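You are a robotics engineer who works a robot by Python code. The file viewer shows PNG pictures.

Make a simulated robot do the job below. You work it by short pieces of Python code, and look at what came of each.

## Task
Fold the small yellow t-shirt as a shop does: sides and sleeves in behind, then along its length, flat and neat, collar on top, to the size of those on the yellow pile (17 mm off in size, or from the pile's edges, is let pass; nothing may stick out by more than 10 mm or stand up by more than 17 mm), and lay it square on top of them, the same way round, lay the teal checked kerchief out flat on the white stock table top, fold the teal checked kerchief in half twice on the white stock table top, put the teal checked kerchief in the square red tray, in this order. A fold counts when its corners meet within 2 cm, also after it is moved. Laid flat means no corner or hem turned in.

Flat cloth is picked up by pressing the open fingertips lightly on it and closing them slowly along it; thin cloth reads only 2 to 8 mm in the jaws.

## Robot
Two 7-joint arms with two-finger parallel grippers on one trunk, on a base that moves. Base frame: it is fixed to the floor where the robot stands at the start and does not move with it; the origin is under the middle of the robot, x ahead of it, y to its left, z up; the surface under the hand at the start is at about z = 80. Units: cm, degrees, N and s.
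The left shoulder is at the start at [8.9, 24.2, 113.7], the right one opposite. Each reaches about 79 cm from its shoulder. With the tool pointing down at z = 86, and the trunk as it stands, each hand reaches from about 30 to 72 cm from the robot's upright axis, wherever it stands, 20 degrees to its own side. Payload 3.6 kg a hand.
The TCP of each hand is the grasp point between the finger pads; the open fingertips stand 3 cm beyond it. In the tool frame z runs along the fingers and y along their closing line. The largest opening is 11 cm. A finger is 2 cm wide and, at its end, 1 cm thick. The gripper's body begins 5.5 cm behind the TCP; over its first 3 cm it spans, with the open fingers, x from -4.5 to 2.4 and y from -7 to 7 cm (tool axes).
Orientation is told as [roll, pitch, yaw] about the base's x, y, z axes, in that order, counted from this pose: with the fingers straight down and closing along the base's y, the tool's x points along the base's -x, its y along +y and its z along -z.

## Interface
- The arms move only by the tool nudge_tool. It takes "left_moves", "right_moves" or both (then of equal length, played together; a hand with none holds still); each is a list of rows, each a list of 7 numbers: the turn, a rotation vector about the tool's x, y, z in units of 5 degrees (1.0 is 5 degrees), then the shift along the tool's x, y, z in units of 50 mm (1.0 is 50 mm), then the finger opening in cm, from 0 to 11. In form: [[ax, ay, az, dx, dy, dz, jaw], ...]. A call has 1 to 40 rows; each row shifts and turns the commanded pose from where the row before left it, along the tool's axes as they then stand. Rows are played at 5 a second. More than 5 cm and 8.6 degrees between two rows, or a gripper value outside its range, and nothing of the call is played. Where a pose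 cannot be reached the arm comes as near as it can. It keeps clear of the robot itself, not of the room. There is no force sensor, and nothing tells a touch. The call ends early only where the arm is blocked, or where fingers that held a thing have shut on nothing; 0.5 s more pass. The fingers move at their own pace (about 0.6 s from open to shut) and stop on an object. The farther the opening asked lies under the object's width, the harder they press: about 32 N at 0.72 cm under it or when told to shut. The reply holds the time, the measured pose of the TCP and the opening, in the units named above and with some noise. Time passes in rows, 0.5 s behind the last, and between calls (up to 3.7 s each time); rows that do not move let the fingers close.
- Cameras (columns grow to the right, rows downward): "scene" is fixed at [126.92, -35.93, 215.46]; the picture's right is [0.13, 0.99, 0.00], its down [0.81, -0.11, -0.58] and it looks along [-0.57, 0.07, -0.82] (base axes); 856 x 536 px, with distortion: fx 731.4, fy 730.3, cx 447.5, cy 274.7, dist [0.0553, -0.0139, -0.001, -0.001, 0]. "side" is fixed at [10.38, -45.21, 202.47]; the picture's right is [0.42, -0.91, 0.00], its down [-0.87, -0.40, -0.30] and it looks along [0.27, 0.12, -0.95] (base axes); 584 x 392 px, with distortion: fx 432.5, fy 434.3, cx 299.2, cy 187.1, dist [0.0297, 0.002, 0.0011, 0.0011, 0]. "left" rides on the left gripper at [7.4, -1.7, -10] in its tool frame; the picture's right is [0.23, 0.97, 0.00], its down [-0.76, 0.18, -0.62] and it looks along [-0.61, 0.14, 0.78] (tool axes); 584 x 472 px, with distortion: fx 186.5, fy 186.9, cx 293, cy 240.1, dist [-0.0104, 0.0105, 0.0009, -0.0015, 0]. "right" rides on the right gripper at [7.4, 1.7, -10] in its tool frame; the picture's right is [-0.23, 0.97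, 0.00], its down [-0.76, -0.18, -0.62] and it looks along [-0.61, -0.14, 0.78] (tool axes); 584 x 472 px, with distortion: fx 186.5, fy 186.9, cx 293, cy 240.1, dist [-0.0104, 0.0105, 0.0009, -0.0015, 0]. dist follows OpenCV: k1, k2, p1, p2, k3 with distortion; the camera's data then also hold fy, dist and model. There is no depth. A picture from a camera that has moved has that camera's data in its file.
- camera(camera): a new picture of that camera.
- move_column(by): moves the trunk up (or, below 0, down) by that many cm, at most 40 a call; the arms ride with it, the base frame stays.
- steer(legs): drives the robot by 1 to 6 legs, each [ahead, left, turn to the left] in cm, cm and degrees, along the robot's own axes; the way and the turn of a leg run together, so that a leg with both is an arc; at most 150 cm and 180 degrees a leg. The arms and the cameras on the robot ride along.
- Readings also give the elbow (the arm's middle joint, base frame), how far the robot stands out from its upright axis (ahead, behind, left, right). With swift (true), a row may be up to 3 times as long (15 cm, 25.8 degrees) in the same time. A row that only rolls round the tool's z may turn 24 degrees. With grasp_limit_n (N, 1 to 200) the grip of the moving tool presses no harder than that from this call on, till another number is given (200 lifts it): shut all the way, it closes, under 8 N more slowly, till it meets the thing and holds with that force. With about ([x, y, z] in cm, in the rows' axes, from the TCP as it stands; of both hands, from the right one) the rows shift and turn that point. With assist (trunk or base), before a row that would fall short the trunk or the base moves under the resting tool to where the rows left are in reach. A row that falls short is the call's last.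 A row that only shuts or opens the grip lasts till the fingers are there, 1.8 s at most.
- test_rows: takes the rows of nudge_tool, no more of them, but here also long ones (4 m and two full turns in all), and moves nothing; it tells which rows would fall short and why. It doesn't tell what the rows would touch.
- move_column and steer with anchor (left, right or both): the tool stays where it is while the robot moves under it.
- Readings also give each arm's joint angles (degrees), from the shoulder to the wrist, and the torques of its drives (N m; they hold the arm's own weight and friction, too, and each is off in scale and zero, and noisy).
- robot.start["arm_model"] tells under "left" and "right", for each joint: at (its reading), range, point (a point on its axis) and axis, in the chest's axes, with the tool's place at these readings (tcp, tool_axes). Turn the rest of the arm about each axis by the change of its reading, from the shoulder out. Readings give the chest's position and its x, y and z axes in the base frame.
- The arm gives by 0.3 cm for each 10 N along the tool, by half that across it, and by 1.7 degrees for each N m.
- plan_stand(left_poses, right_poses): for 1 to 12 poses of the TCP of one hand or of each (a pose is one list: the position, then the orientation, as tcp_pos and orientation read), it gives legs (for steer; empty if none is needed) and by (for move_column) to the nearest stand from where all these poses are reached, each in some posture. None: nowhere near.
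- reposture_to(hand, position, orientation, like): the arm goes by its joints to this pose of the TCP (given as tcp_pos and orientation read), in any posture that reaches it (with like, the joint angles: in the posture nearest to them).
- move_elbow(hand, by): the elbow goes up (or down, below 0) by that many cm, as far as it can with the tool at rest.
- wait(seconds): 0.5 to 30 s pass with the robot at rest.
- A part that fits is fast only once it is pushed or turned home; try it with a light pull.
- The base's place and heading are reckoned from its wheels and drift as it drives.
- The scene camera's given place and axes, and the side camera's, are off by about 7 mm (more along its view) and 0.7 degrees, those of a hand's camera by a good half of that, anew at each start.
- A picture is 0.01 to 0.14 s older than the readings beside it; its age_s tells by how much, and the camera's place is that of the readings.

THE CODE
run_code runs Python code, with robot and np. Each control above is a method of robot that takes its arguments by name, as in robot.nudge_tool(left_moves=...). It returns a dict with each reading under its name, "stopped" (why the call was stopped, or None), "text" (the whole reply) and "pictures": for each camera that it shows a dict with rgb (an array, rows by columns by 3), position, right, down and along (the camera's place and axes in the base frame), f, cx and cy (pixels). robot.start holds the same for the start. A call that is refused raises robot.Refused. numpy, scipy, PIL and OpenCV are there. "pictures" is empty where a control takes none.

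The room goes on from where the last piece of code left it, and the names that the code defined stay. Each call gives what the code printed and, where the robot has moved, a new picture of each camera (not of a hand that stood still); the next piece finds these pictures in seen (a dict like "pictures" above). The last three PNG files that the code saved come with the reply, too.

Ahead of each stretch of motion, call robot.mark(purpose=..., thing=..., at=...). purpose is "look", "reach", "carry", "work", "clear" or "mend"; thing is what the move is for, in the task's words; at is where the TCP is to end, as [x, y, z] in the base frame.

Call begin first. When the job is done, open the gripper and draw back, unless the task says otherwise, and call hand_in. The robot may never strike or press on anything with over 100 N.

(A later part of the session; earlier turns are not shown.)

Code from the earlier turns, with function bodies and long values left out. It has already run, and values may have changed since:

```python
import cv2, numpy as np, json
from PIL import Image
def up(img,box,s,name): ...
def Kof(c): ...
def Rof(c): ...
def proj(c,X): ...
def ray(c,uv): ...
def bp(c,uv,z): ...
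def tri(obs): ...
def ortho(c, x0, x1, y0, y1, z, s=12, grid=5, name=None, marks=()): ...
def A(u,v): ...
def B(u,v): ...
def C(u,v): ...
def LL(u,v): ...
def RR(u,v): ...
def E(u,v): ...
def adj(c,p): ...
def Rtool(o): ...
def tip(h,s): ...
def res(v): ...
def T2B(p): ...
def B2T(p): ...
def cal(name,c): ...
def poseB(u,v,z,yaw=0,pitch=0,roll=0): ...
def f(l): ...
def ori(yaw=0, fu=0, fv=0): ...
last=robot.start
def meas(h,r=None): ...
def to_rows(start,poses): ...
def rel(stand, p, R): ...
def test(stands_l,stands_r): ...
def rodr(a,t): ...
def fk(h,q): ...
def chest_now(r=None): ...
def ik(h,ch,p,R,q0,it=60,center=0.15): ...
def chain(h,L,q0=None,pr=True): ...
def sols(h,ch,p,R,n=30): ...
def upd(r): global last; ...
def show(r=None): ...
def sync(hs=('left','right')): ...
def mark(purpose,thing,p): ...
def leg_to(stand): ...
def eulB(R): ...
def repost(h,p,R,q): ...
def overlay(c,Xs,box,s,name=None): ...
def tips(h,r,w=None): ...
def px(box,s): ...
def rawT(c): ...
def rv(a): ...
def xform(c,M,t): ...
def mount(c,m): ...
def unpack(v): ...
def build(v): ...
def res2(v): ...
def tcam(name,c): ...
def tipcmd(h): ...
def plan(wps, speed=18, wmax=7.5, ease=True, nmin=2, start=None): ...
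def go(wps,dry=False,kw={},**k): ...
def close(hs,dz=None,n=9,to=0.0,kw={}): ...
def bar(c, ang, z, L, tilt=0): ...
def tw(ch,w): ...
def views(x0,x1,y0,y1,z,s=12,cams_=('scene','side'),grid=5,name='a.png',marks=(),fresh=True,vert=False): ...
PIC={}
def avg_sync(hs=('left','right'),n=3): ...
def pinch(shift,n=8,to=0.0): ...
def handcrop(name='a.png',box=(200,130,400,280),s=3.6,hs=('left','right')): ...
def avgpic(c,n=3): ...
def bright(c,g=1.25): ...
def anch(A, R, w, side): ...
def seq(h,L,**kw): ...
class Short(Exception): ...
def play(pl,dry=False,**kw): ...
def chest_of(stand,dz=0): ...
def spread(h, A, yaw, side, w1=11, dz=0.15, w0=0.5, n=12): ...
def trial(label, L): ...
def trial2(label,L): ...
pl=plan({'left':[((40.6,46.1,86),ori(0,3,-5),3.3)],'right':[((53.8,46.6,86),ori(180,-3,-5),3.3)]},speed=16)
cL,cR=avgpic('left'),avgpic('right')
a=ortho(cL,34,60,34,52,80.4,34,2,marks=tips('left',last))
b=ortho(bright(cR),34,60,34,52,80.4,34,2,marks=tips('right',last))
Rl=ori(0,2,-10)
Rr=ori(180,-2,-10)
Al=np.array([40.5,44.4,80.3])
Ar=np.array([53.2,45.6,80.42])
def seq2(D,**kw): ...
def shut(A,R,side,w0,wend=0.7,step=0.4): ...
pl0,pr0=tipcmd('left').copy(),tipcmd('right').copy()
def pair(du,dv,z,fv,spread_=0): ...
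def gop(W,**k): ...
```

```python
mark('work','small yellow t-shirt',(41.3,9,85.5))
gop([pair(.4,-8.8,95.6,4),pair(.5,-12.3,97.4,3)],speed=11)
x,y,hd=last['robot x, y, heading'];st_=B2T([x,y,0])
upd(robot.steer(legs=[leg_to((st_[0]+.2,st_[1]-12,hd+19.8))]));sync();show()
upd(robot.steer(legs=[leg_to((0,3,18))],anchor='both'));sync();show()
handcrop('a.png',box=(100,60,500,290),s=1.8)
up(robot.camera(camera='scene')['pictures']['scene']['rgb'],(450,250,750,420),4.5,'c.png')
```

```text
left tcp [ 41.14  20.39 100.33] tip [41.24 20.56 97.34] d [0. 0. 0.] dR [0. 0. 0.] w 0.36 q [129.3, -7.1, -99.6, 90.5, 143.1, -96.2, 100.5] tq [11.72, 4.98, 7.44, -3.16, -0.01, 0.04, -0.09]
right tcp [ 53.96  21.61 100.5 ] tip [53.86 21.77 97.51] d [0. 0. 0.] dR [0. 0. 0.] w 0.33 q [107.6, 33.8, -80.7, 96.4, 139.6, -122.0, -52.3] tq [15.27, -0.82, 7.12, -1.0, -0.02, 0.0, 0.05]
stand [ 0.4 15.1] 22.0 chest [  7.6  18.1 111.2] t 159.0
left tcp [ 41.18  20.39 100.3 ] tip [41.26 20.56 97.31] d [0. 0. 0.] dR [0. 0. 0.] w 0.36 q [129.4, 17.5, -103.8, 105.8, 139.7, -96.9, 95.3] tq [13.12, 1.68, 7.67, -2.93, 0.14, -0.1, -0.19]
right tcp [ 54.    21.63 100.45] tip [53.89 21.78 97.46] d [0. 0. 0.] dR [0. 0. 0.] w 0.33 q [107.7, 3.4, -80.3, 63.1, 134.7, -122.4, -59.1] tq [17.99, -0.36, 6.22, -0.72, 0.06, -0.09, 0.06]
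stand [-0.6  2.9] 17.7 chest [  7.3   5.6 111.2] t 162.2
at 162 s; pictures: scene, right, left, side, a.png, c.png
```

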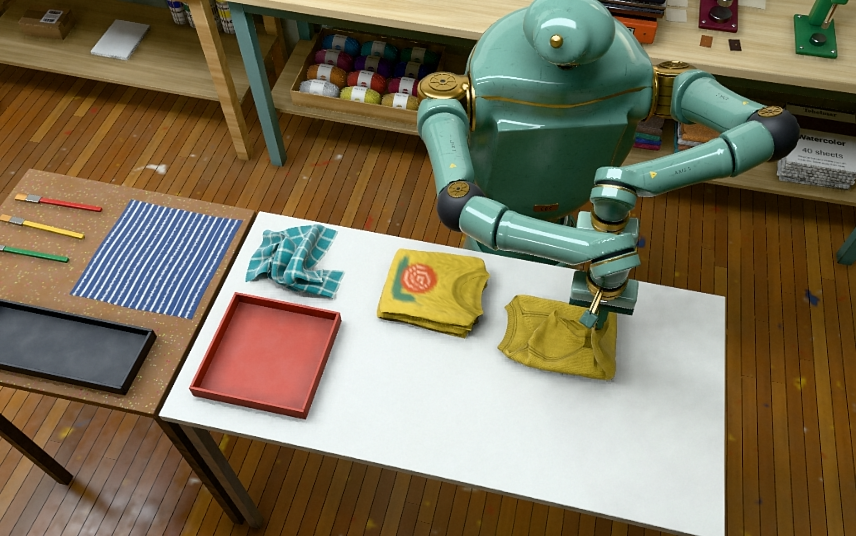

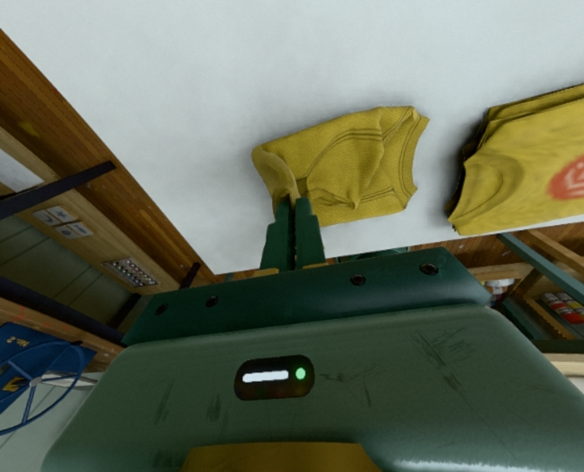

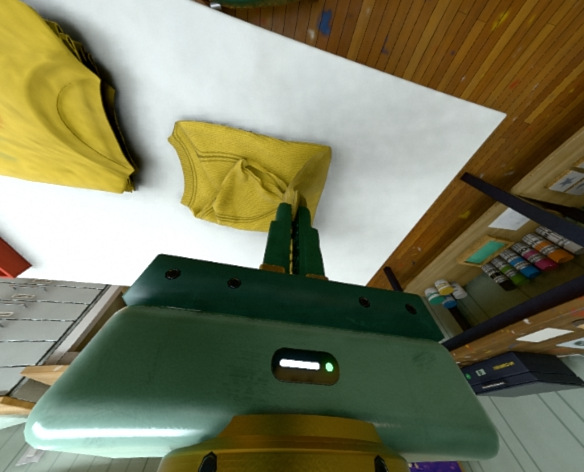

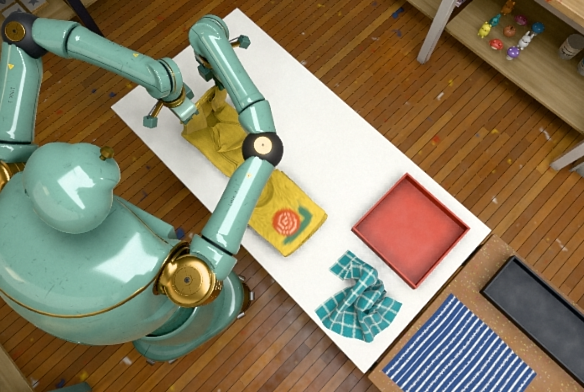

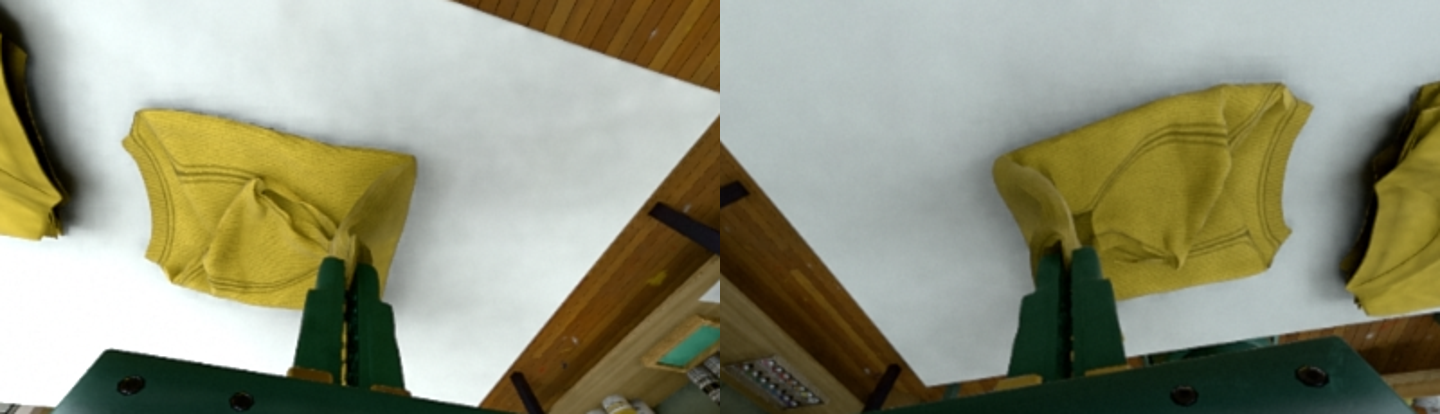

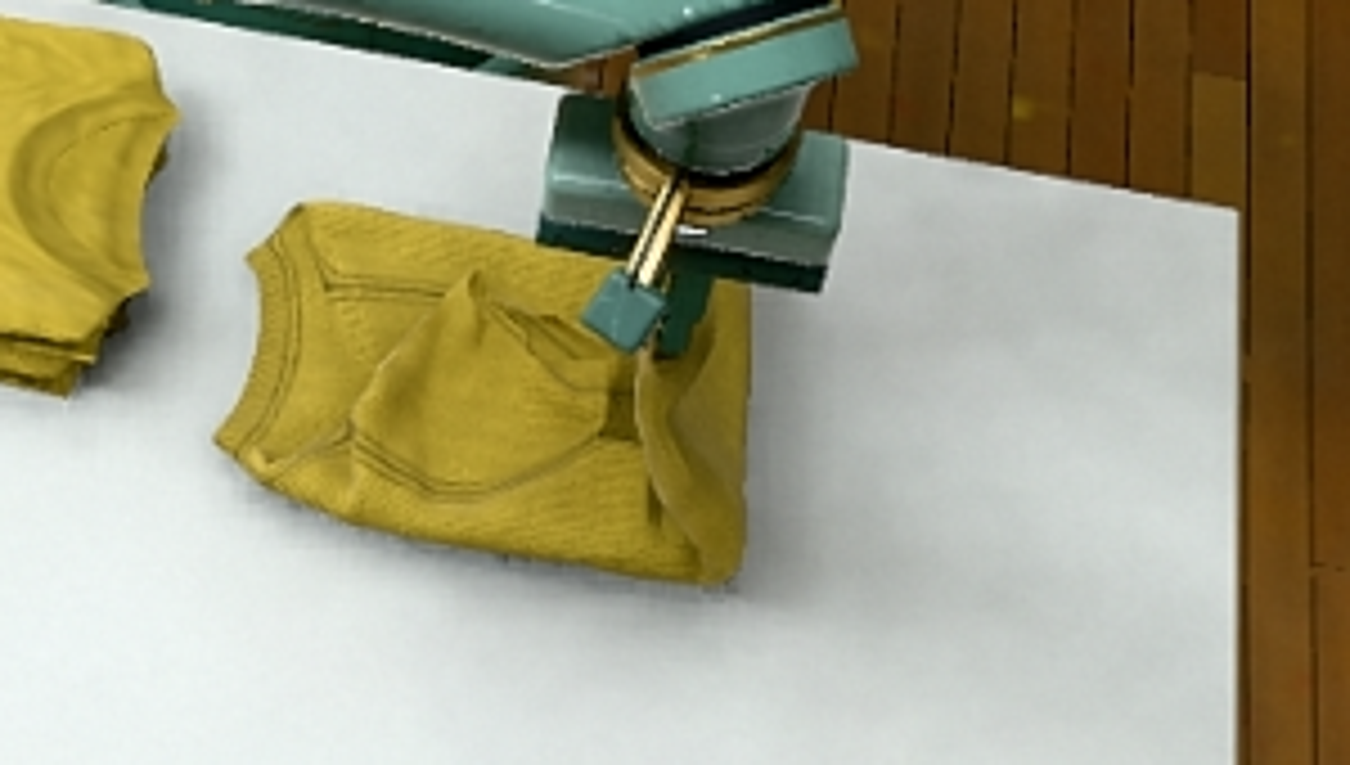

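```python
def tri3(x0,x1,y0,y1,z,s=14,cs_=('scene','left','right'),name='a.png',marks=()):
    ims=[]
    for c in cs_:
        cc=avgpic(c,2);ims.append(ortho(bright(cc,1.2) if c=='right' else cc,x0,x1,y0,y1,z,s,2,marks=marks))
    Image.fromarray(np.hstack(ims) if len(ims)<4 else np.vstack([np.hstack(ims[:2]),np.hstack(ims[2:])])).save(name)
tri3(34,62,-2,32,80.2,20,('scene','side','left','right'))
```

```text
at 162 s; pictures: a.png
```

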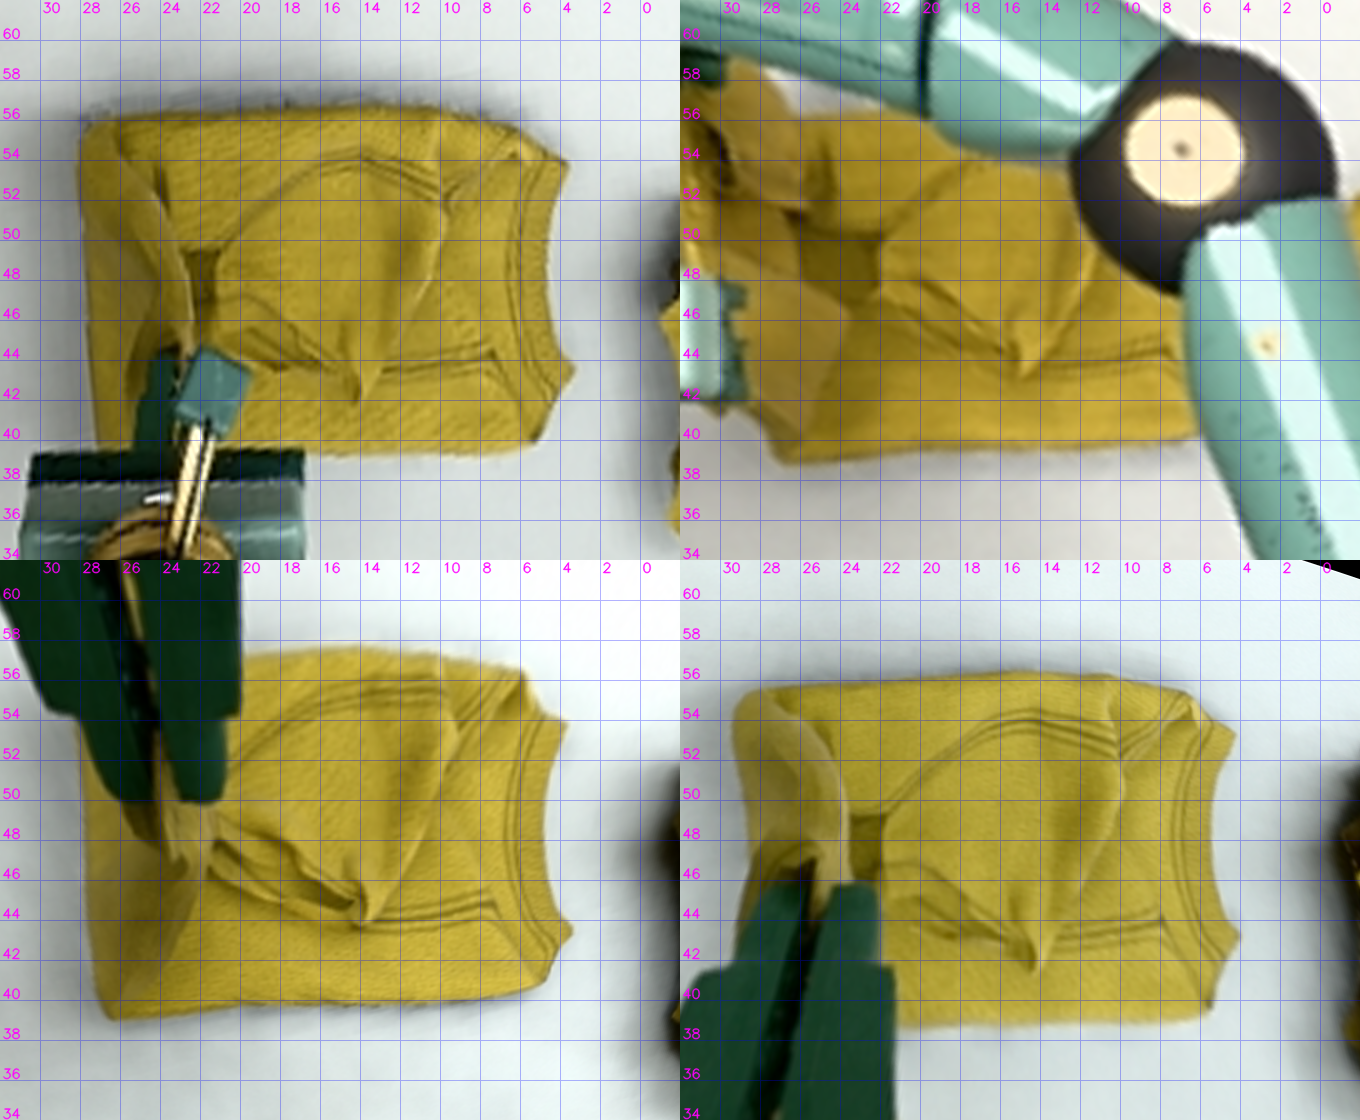

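```python
show()
```

```text
left tcp [ 41.18  20.39 100.3 ] tip [41.26 20.56 97.31] d [0. 0. 0.] dR [0. 0. 0.] w 0.36 q [129.4, 17.5, -103.8, 105.8, 139.7, -96.9, 95.3] tq [13.12, 1.68, 7.67, -2.93, 0.14, -0.1, -0.19]
right tcp [ 54.    21.63 100.45] tip [53.89 21.78 97.46] d [0. 0. 0.] dR [0. 0. 0.] w 0.33 q [107.7, 3.4, -80.3, 63.1, 134.7, -122.4, -59.1] tq [17.99, -0.36, 6.22, -0.72, 0.06, -0.09, 0.06]
stand [-0.6  2.9] 17.7 chest [  7.3   5.6 111.2] t 162.2
at 162 s; pictures: none, as the robot has not moved
```

```python
ims=[]
for c in ('scene','side','left','right'):
    PIC[c]=robot.camera(camera=c)['pictures'][c]
up(PIC['scene']['rgb'],(280,130,700,430),2.5,'a.png')
Image.fromarray(np.hstack([PIC['left']['rgb'],PIC['right']['rgb']])).save('b.png')
Image.fromarray(PIC['side']['rgb']).resize((1168,784),Image.BICUBIC).save('c.png')
print(pl0,pr0)
```

```text
[40.50106335 44.74468325 80.2392355 ] [53.19893665 45.94468325 80.3592355 ]
at 162 s; pictures: a.png, b.png, c.png
```

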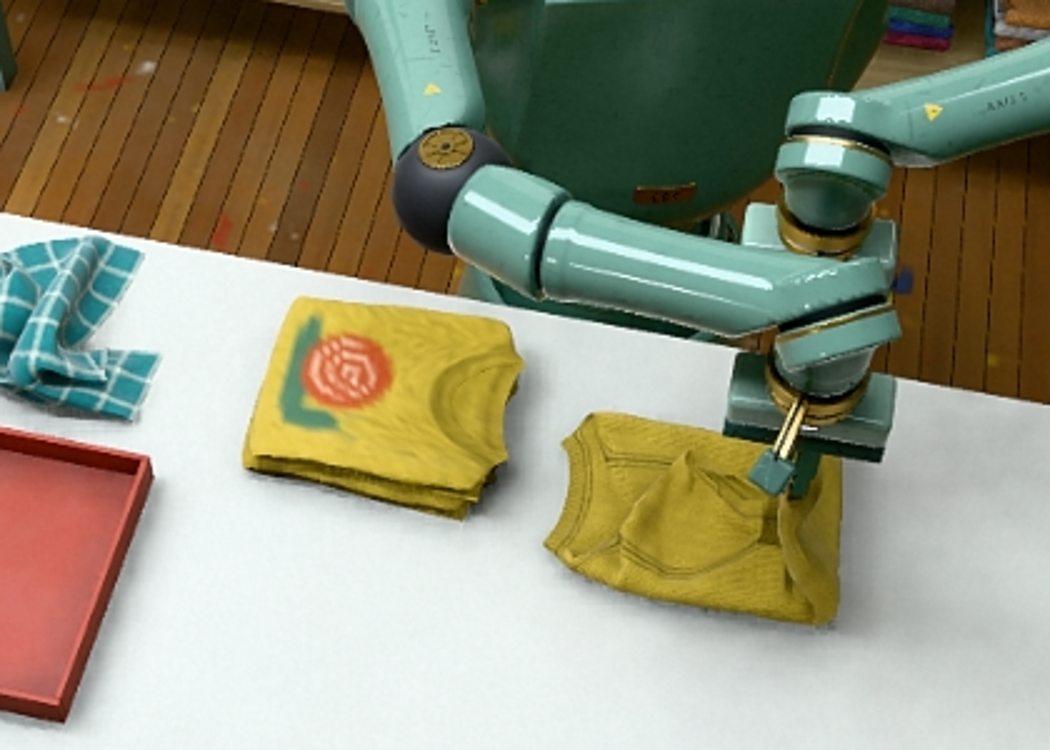

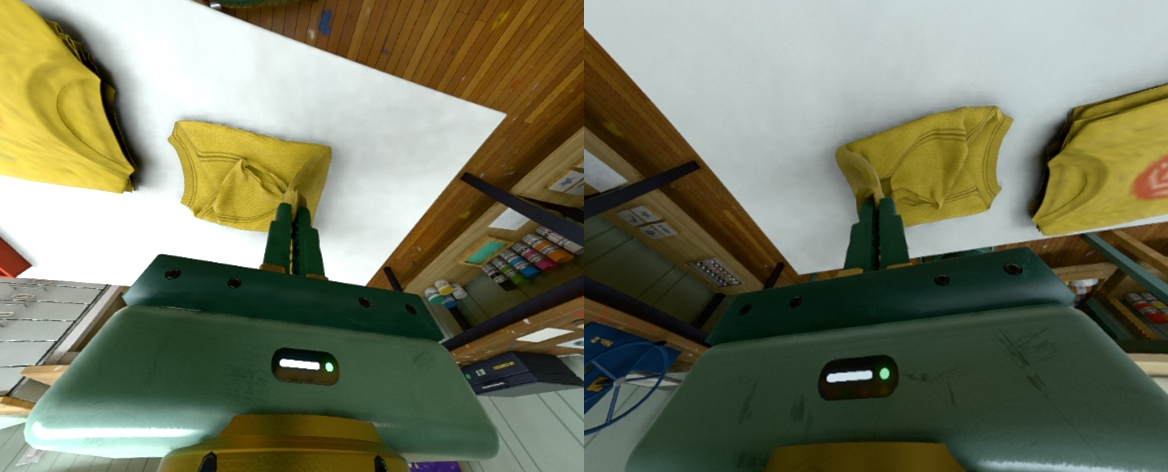

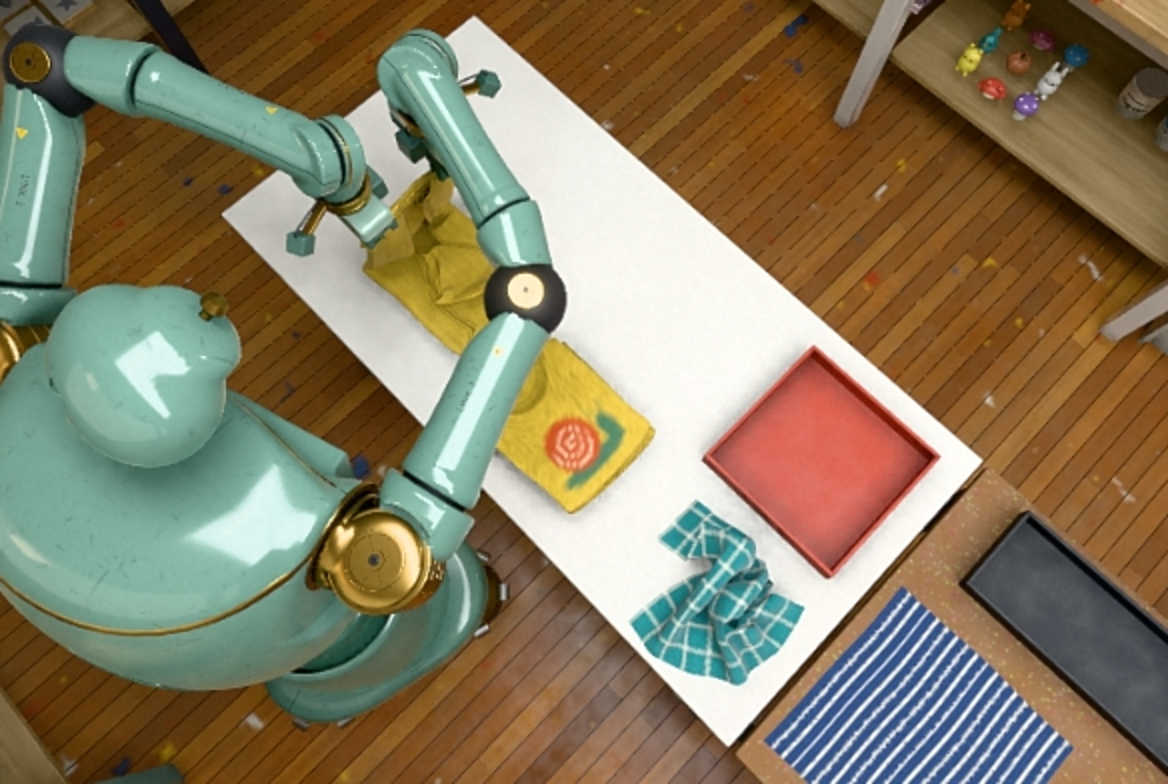

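```python
mark('work','small yellow t-shirt',[41.4,9.3,88])
W=[pair(0.8,-29.0,94.6,10),pair(0.85,-33.0,90.0,16),pair(0.9,-35.2,85.0,20)]
print(gop(W,dry=True,speed=14))
gop(W,speed=14);show()
tri3(34,62,-2,34,81.0,s=14)
handcrop('b.png',box=(120,90,420,300),s=2.4)
```

```text
9 rows: every row is in reach
None
left tcp [41.2   8.49 87.79] tip [41.3   9.5  84.97] d [-0.1  -0.03 -0.03] dR [-0.2 -0.   0.2] w 0.36 q [119.6, -16.6, -114.7, 86.9, 133.6, -98.1, 109.4] tq [12.04, 4.22, 6.88, -2.03, -0.12, -0.22, -0.11]
right tcp [54.24  9.63 87.9 ] tip [54.15 10.66 85.08] d [ 0.04 -0.08 -0.02] dR [ 0.1 -0.1 -0.1] w 0.33 q [80.6, 34.9, -68.8, 98.8, 109.2, -97.4, -73.5] tq [14.77, 0.44, 7.18, 1.6, 0.03, 0.29, 0.01]
stand [-0.6  2.9] 17.7 chest [  7.3   5.6 111.2] t 164.6
at 165 s; pictures: scene, right, left, side, a.png, b.png
```

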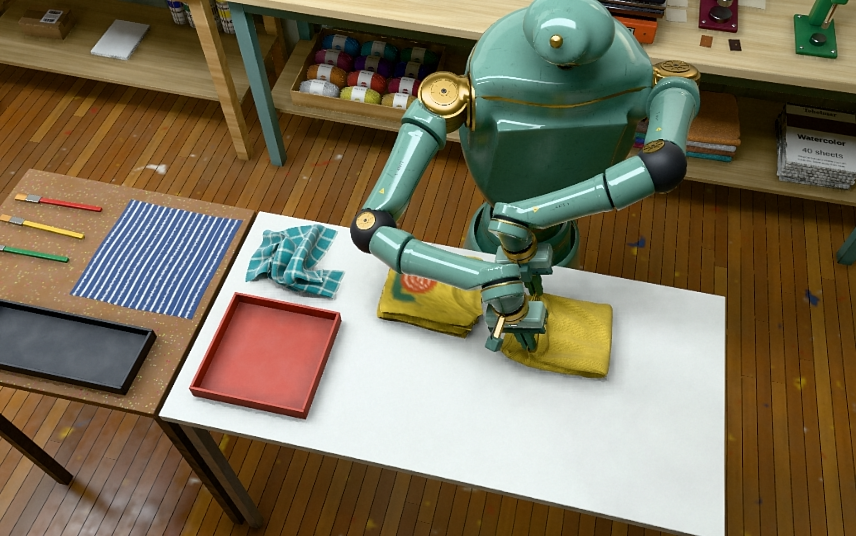

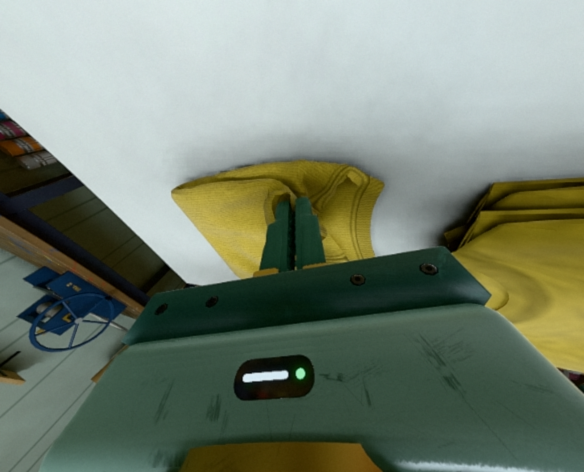

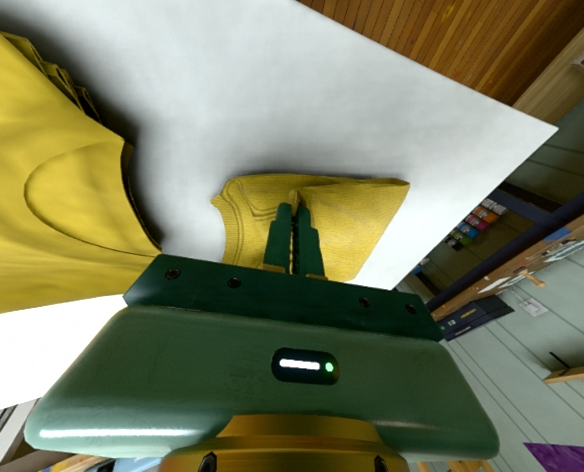

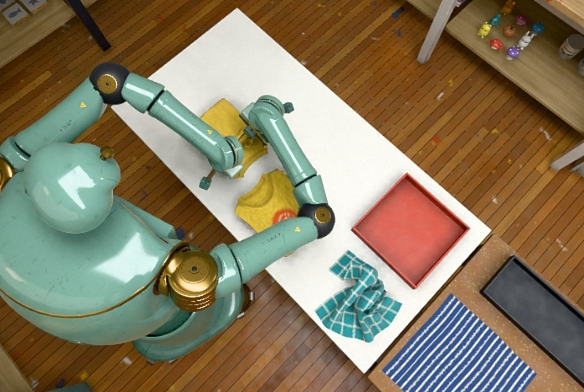

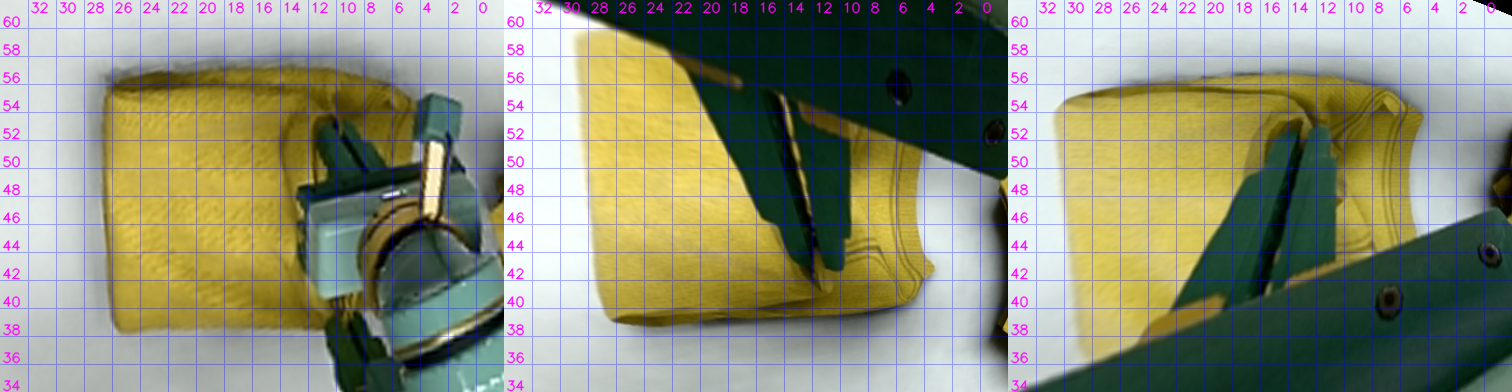

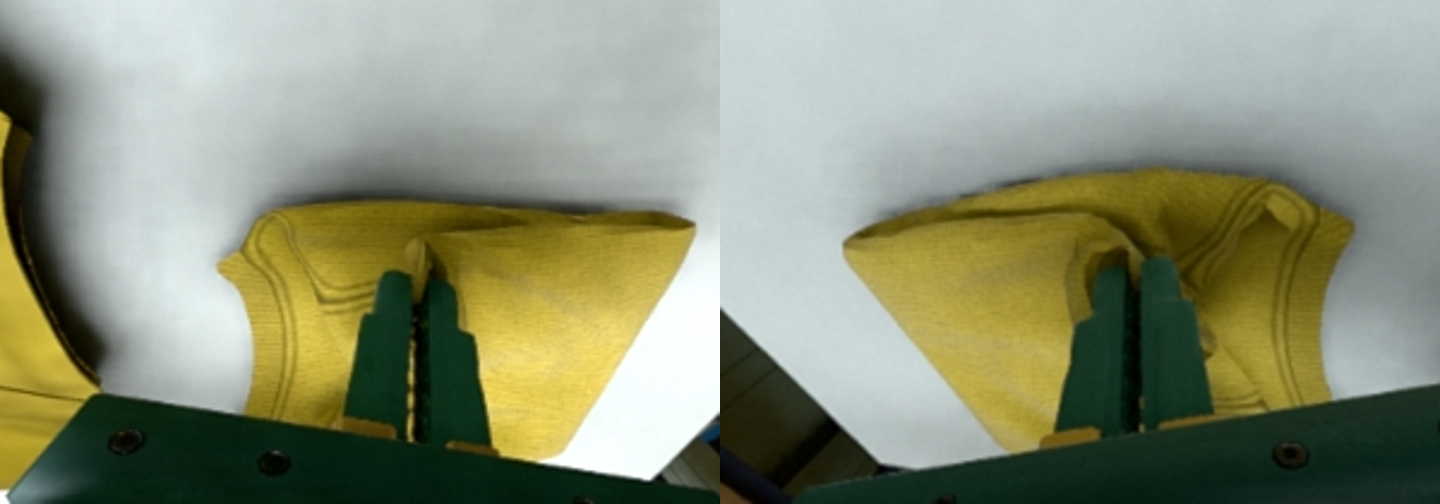

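```python
mark('work','small yellow t-shirt',[41.3,7.8,85])
gop([pair(0.8,-36.0,82.3,20)],speed=8);show()
tri3(34,62,-2,34,81.5,s=14)
handcrop('b.png',box=(120,90,420,300),s=2.4)
```

```text
left tcp [41.19  7.73 85.1 ] tip [41.29  8.74 82.28] d [-0.01  0.01 -0.02] dR [-0.3 -0.   0.2] w 0.36 q [113.4, -17.7, -114.2, 84.4, 129.3, -100.3, 111.7] tq [11.42, 2.94, 7.04, -2.11, -0.07, -0.23, -0.06]
right tcp [54.12  8.96 85.28] tip [54.02  9.99 82.46] d [0.02 0.04 0.06] dR [ 0.1  0.  -0.1] w 0.33 q [77.1, 35.8, -68.7, 98.8, 105.6, -94.8, -76.0] tq [14.96, 0.93, 6.86, 1.86, 0.12, 0.11, 0.1]
stand [-0.6  2.9] 17.7 chest [  7.3   5.6 111.2] t 165.8
at 166 s; pictures: scene, right, left, side, a.png, b.png
```

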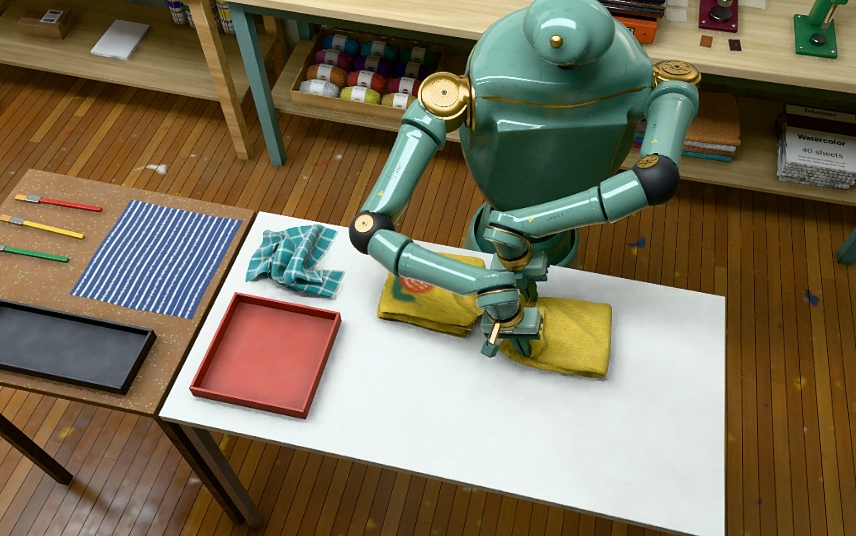

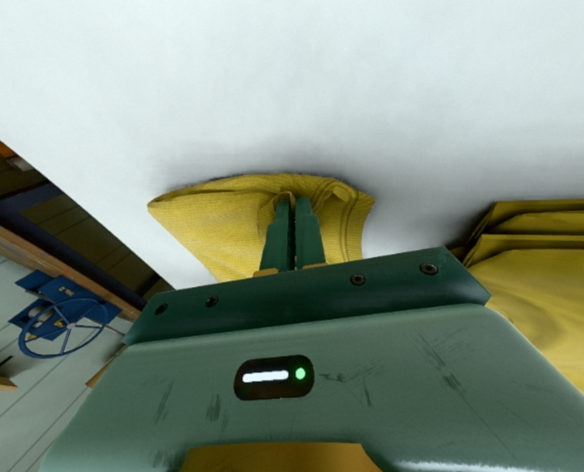

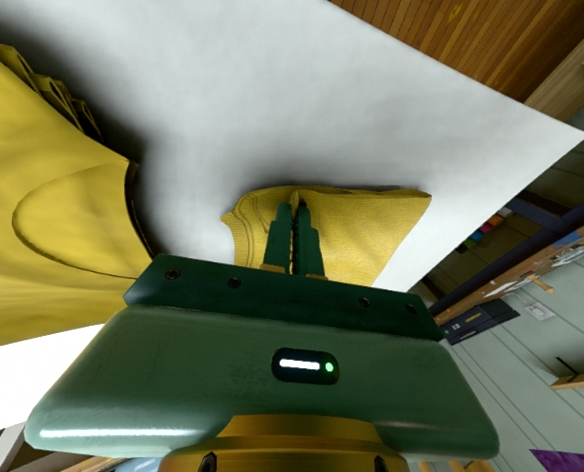

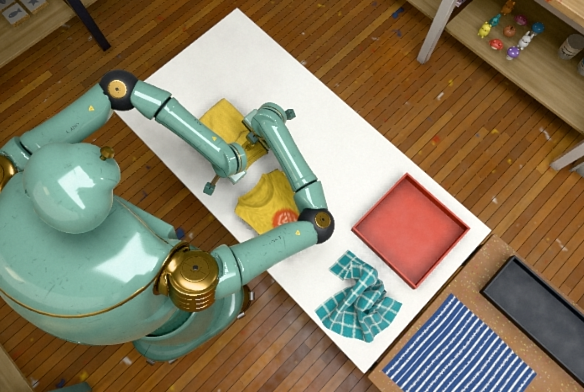

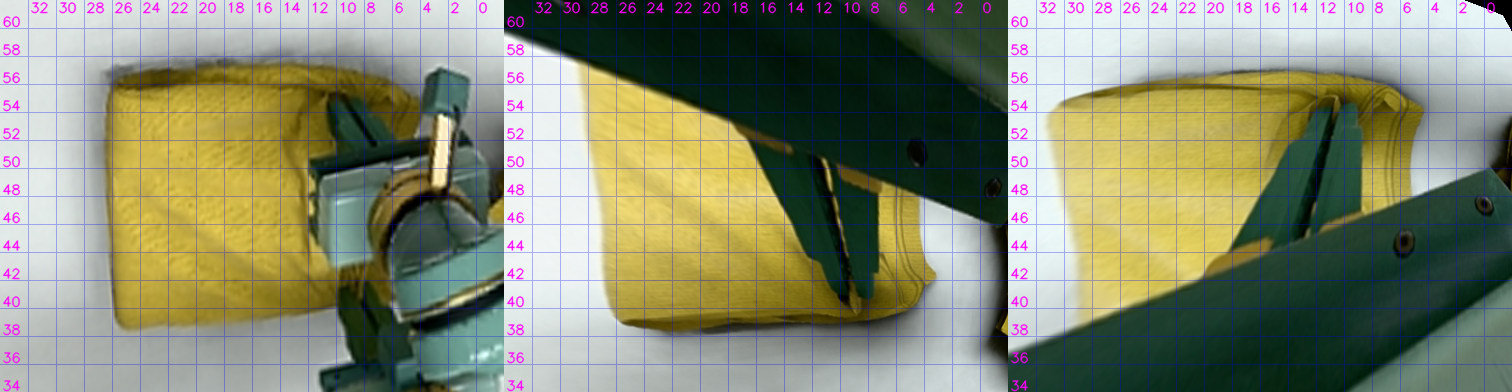

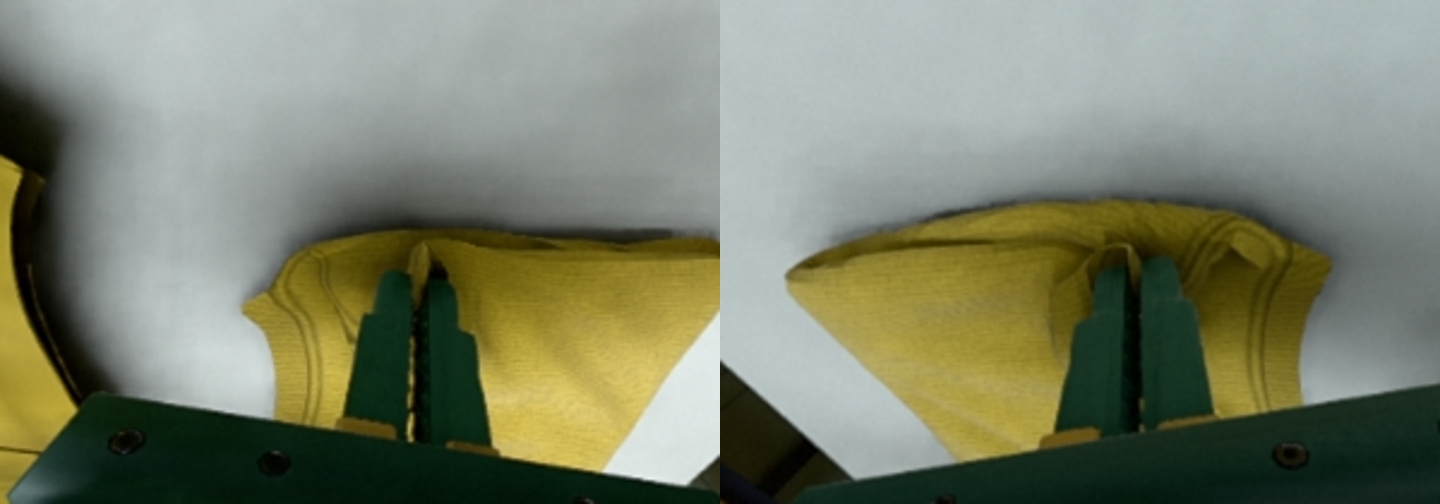

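```python
mark('clear','small yellow t-shirt',[41.3,4,88])
D={}
for h,yaw,fu,side,dz in(('left',0,2,+1,0),('right',180,-2,-1,0.12)):
    t=tipcmd(h);A=t+np.array([0,0.2,0]);L=[]
    # +v finger stays, then strokes on
    for dv,z,fv,w in[(0,82.3,15,1.2),(0,82.25,9,2.2),(-0.4,82.2,3,3.0),(-1.2,82.1,0,3.0),(-2.3,82.0,0,3.0),(-3.4,82.0,0,3.0),(-4.4,82.3,0,3.0),(-5.0,83.6,0,3.0),(-5.0,85.8,0,3.0),(-4.2,88.0,0,3.2),(-3.0,89.5,0,3.5)]:
        L.append(anch([A[0],A[1]+dv,z+dz],ori(yaw,fu,fv),w,side))
    D[h]=L
print(seq2(D,dry=True))
seq2(D);show()
tri3(34,62,-2,34,81.5,s=14)
handcrop('b.png',box=(120,90,420,300),s=2.4)
```

```text
11 rows: every row is in reach
None
left tcp [41.15  4.15 92.52] tip [41.26  4.16 89.52] d [-0.05 -0.04  0.02] dR [ 0.2 -0.2  0.1] w 3.5 q [116.0, -8.2, -100.7, 91.6, 128.2, -92.2, 107.4] tq [12.74, 2.81, 8.44, -1.06, 0.06, -0.1, -0.08]
right tcp [54.12  5.38 92.64] tip [54.02  5.38 89.64] d [ 0.01 -0.02  0.02] dR [ 0.  -0.2  0.1] w 3.53 q [97.6, 33.2, -81.2, 96.9, 128.5, -119.2, -58.5] tq [14.86, -0.07, 7.12, -0.12, -0.03, -0.05, 0.03]
stand [-0.6  2.9] 17.7 chest [  7.3   5.6 111.2] t 168.9
at 169 s; pictures: scene, right, left, side, a.png, b.png
```

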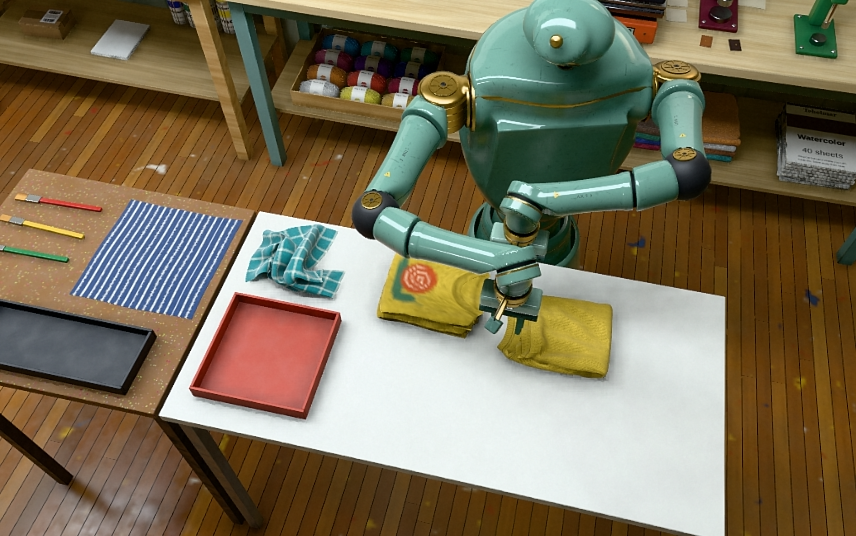

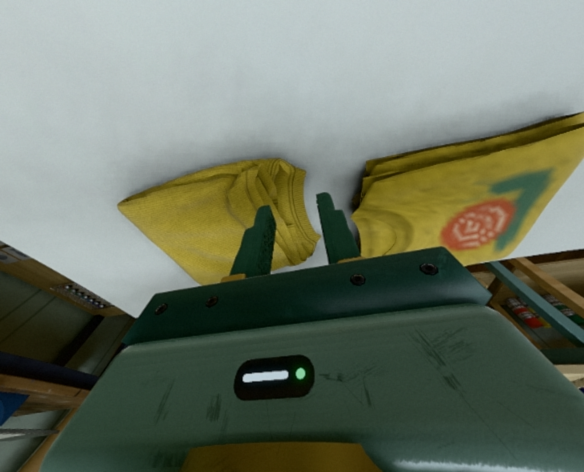

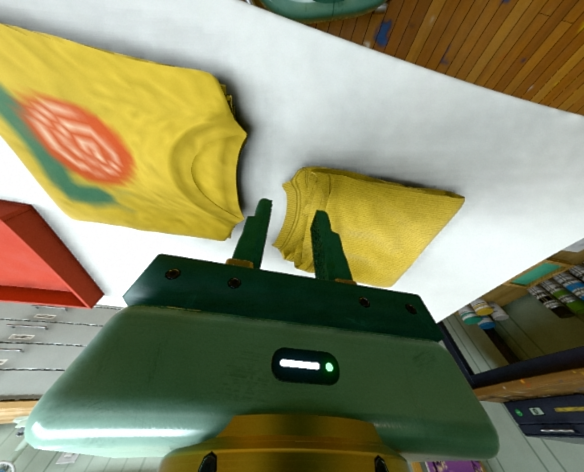

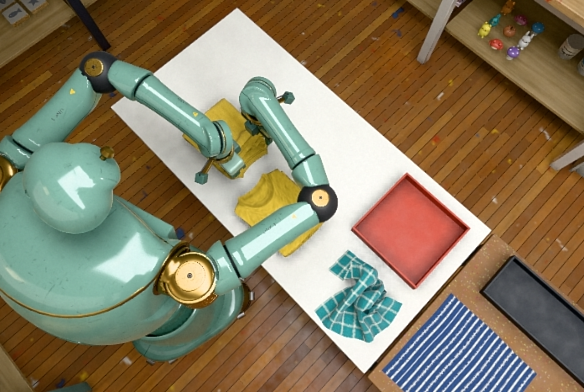

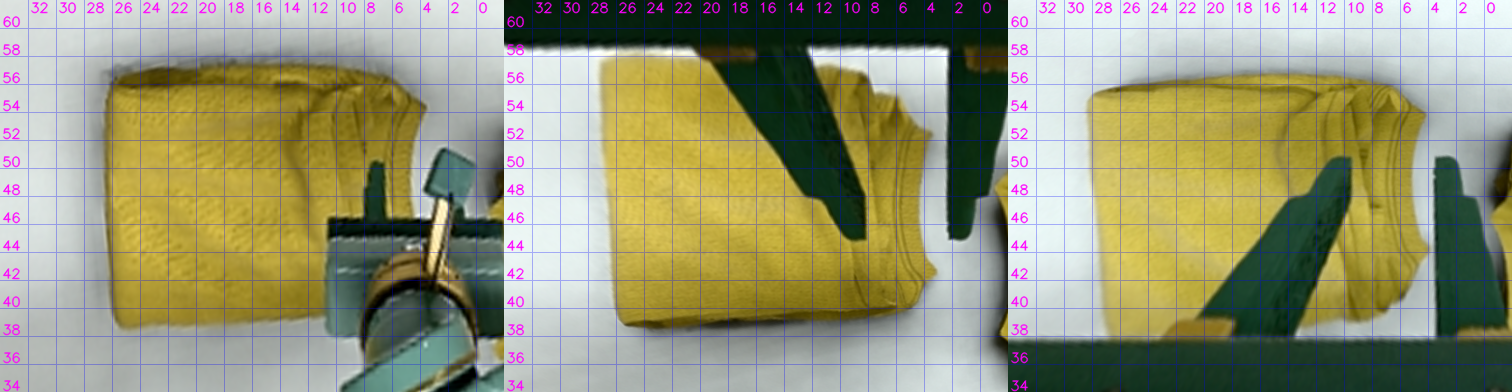

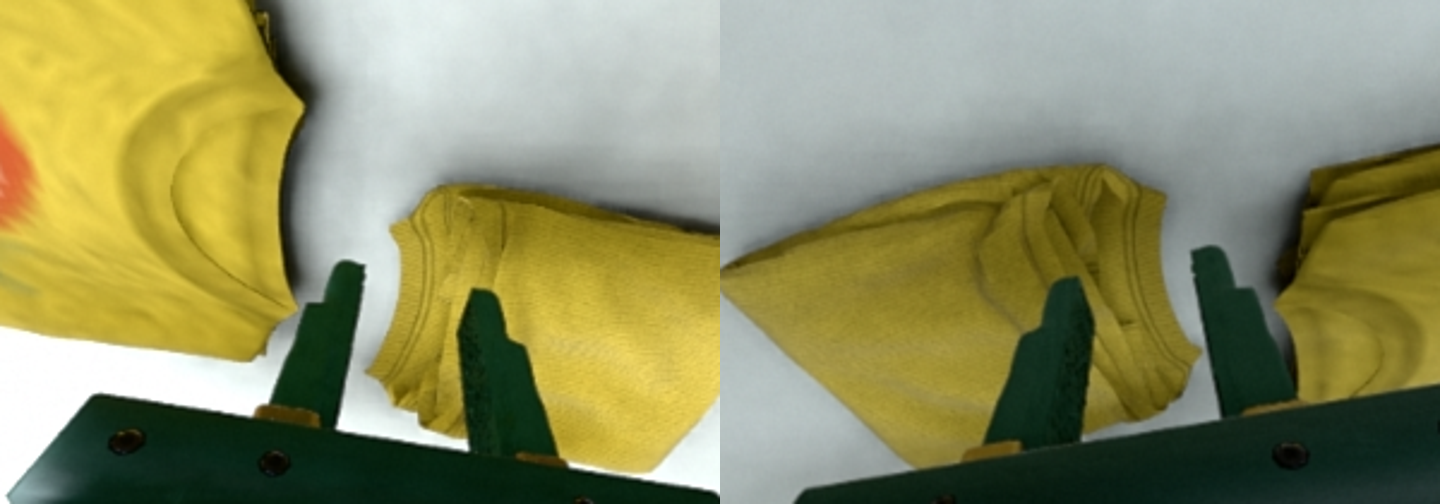

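```python
cl=avgpic('left',4);cr=avgpic('right',4);cs=avgpic('scene',4)
ims=[ortho(c,30,60,-10,14,z,20,2) for c,z in((cl,83.0),(bright(cr,1.25),83.0),(cs,83.0))]
ims2=[ortho(c,30,60,-10,14,z,20,2) for c,z in((cl,80.5),(bright(cr,1.25),80.5),(cs,80.5))]
Image.fromarray(np.vstack([np.hstack(ims),np.hstack(ims2)])).save('a.png')
up(bright(cr,1.3)['rgb'],(100,100,460,290),4,'b.png')
up(cl['rgb'],(150,50,480,300),4,'c.png')
```

```text
at 169 s; pictures: a.png, b.png, c.png
```

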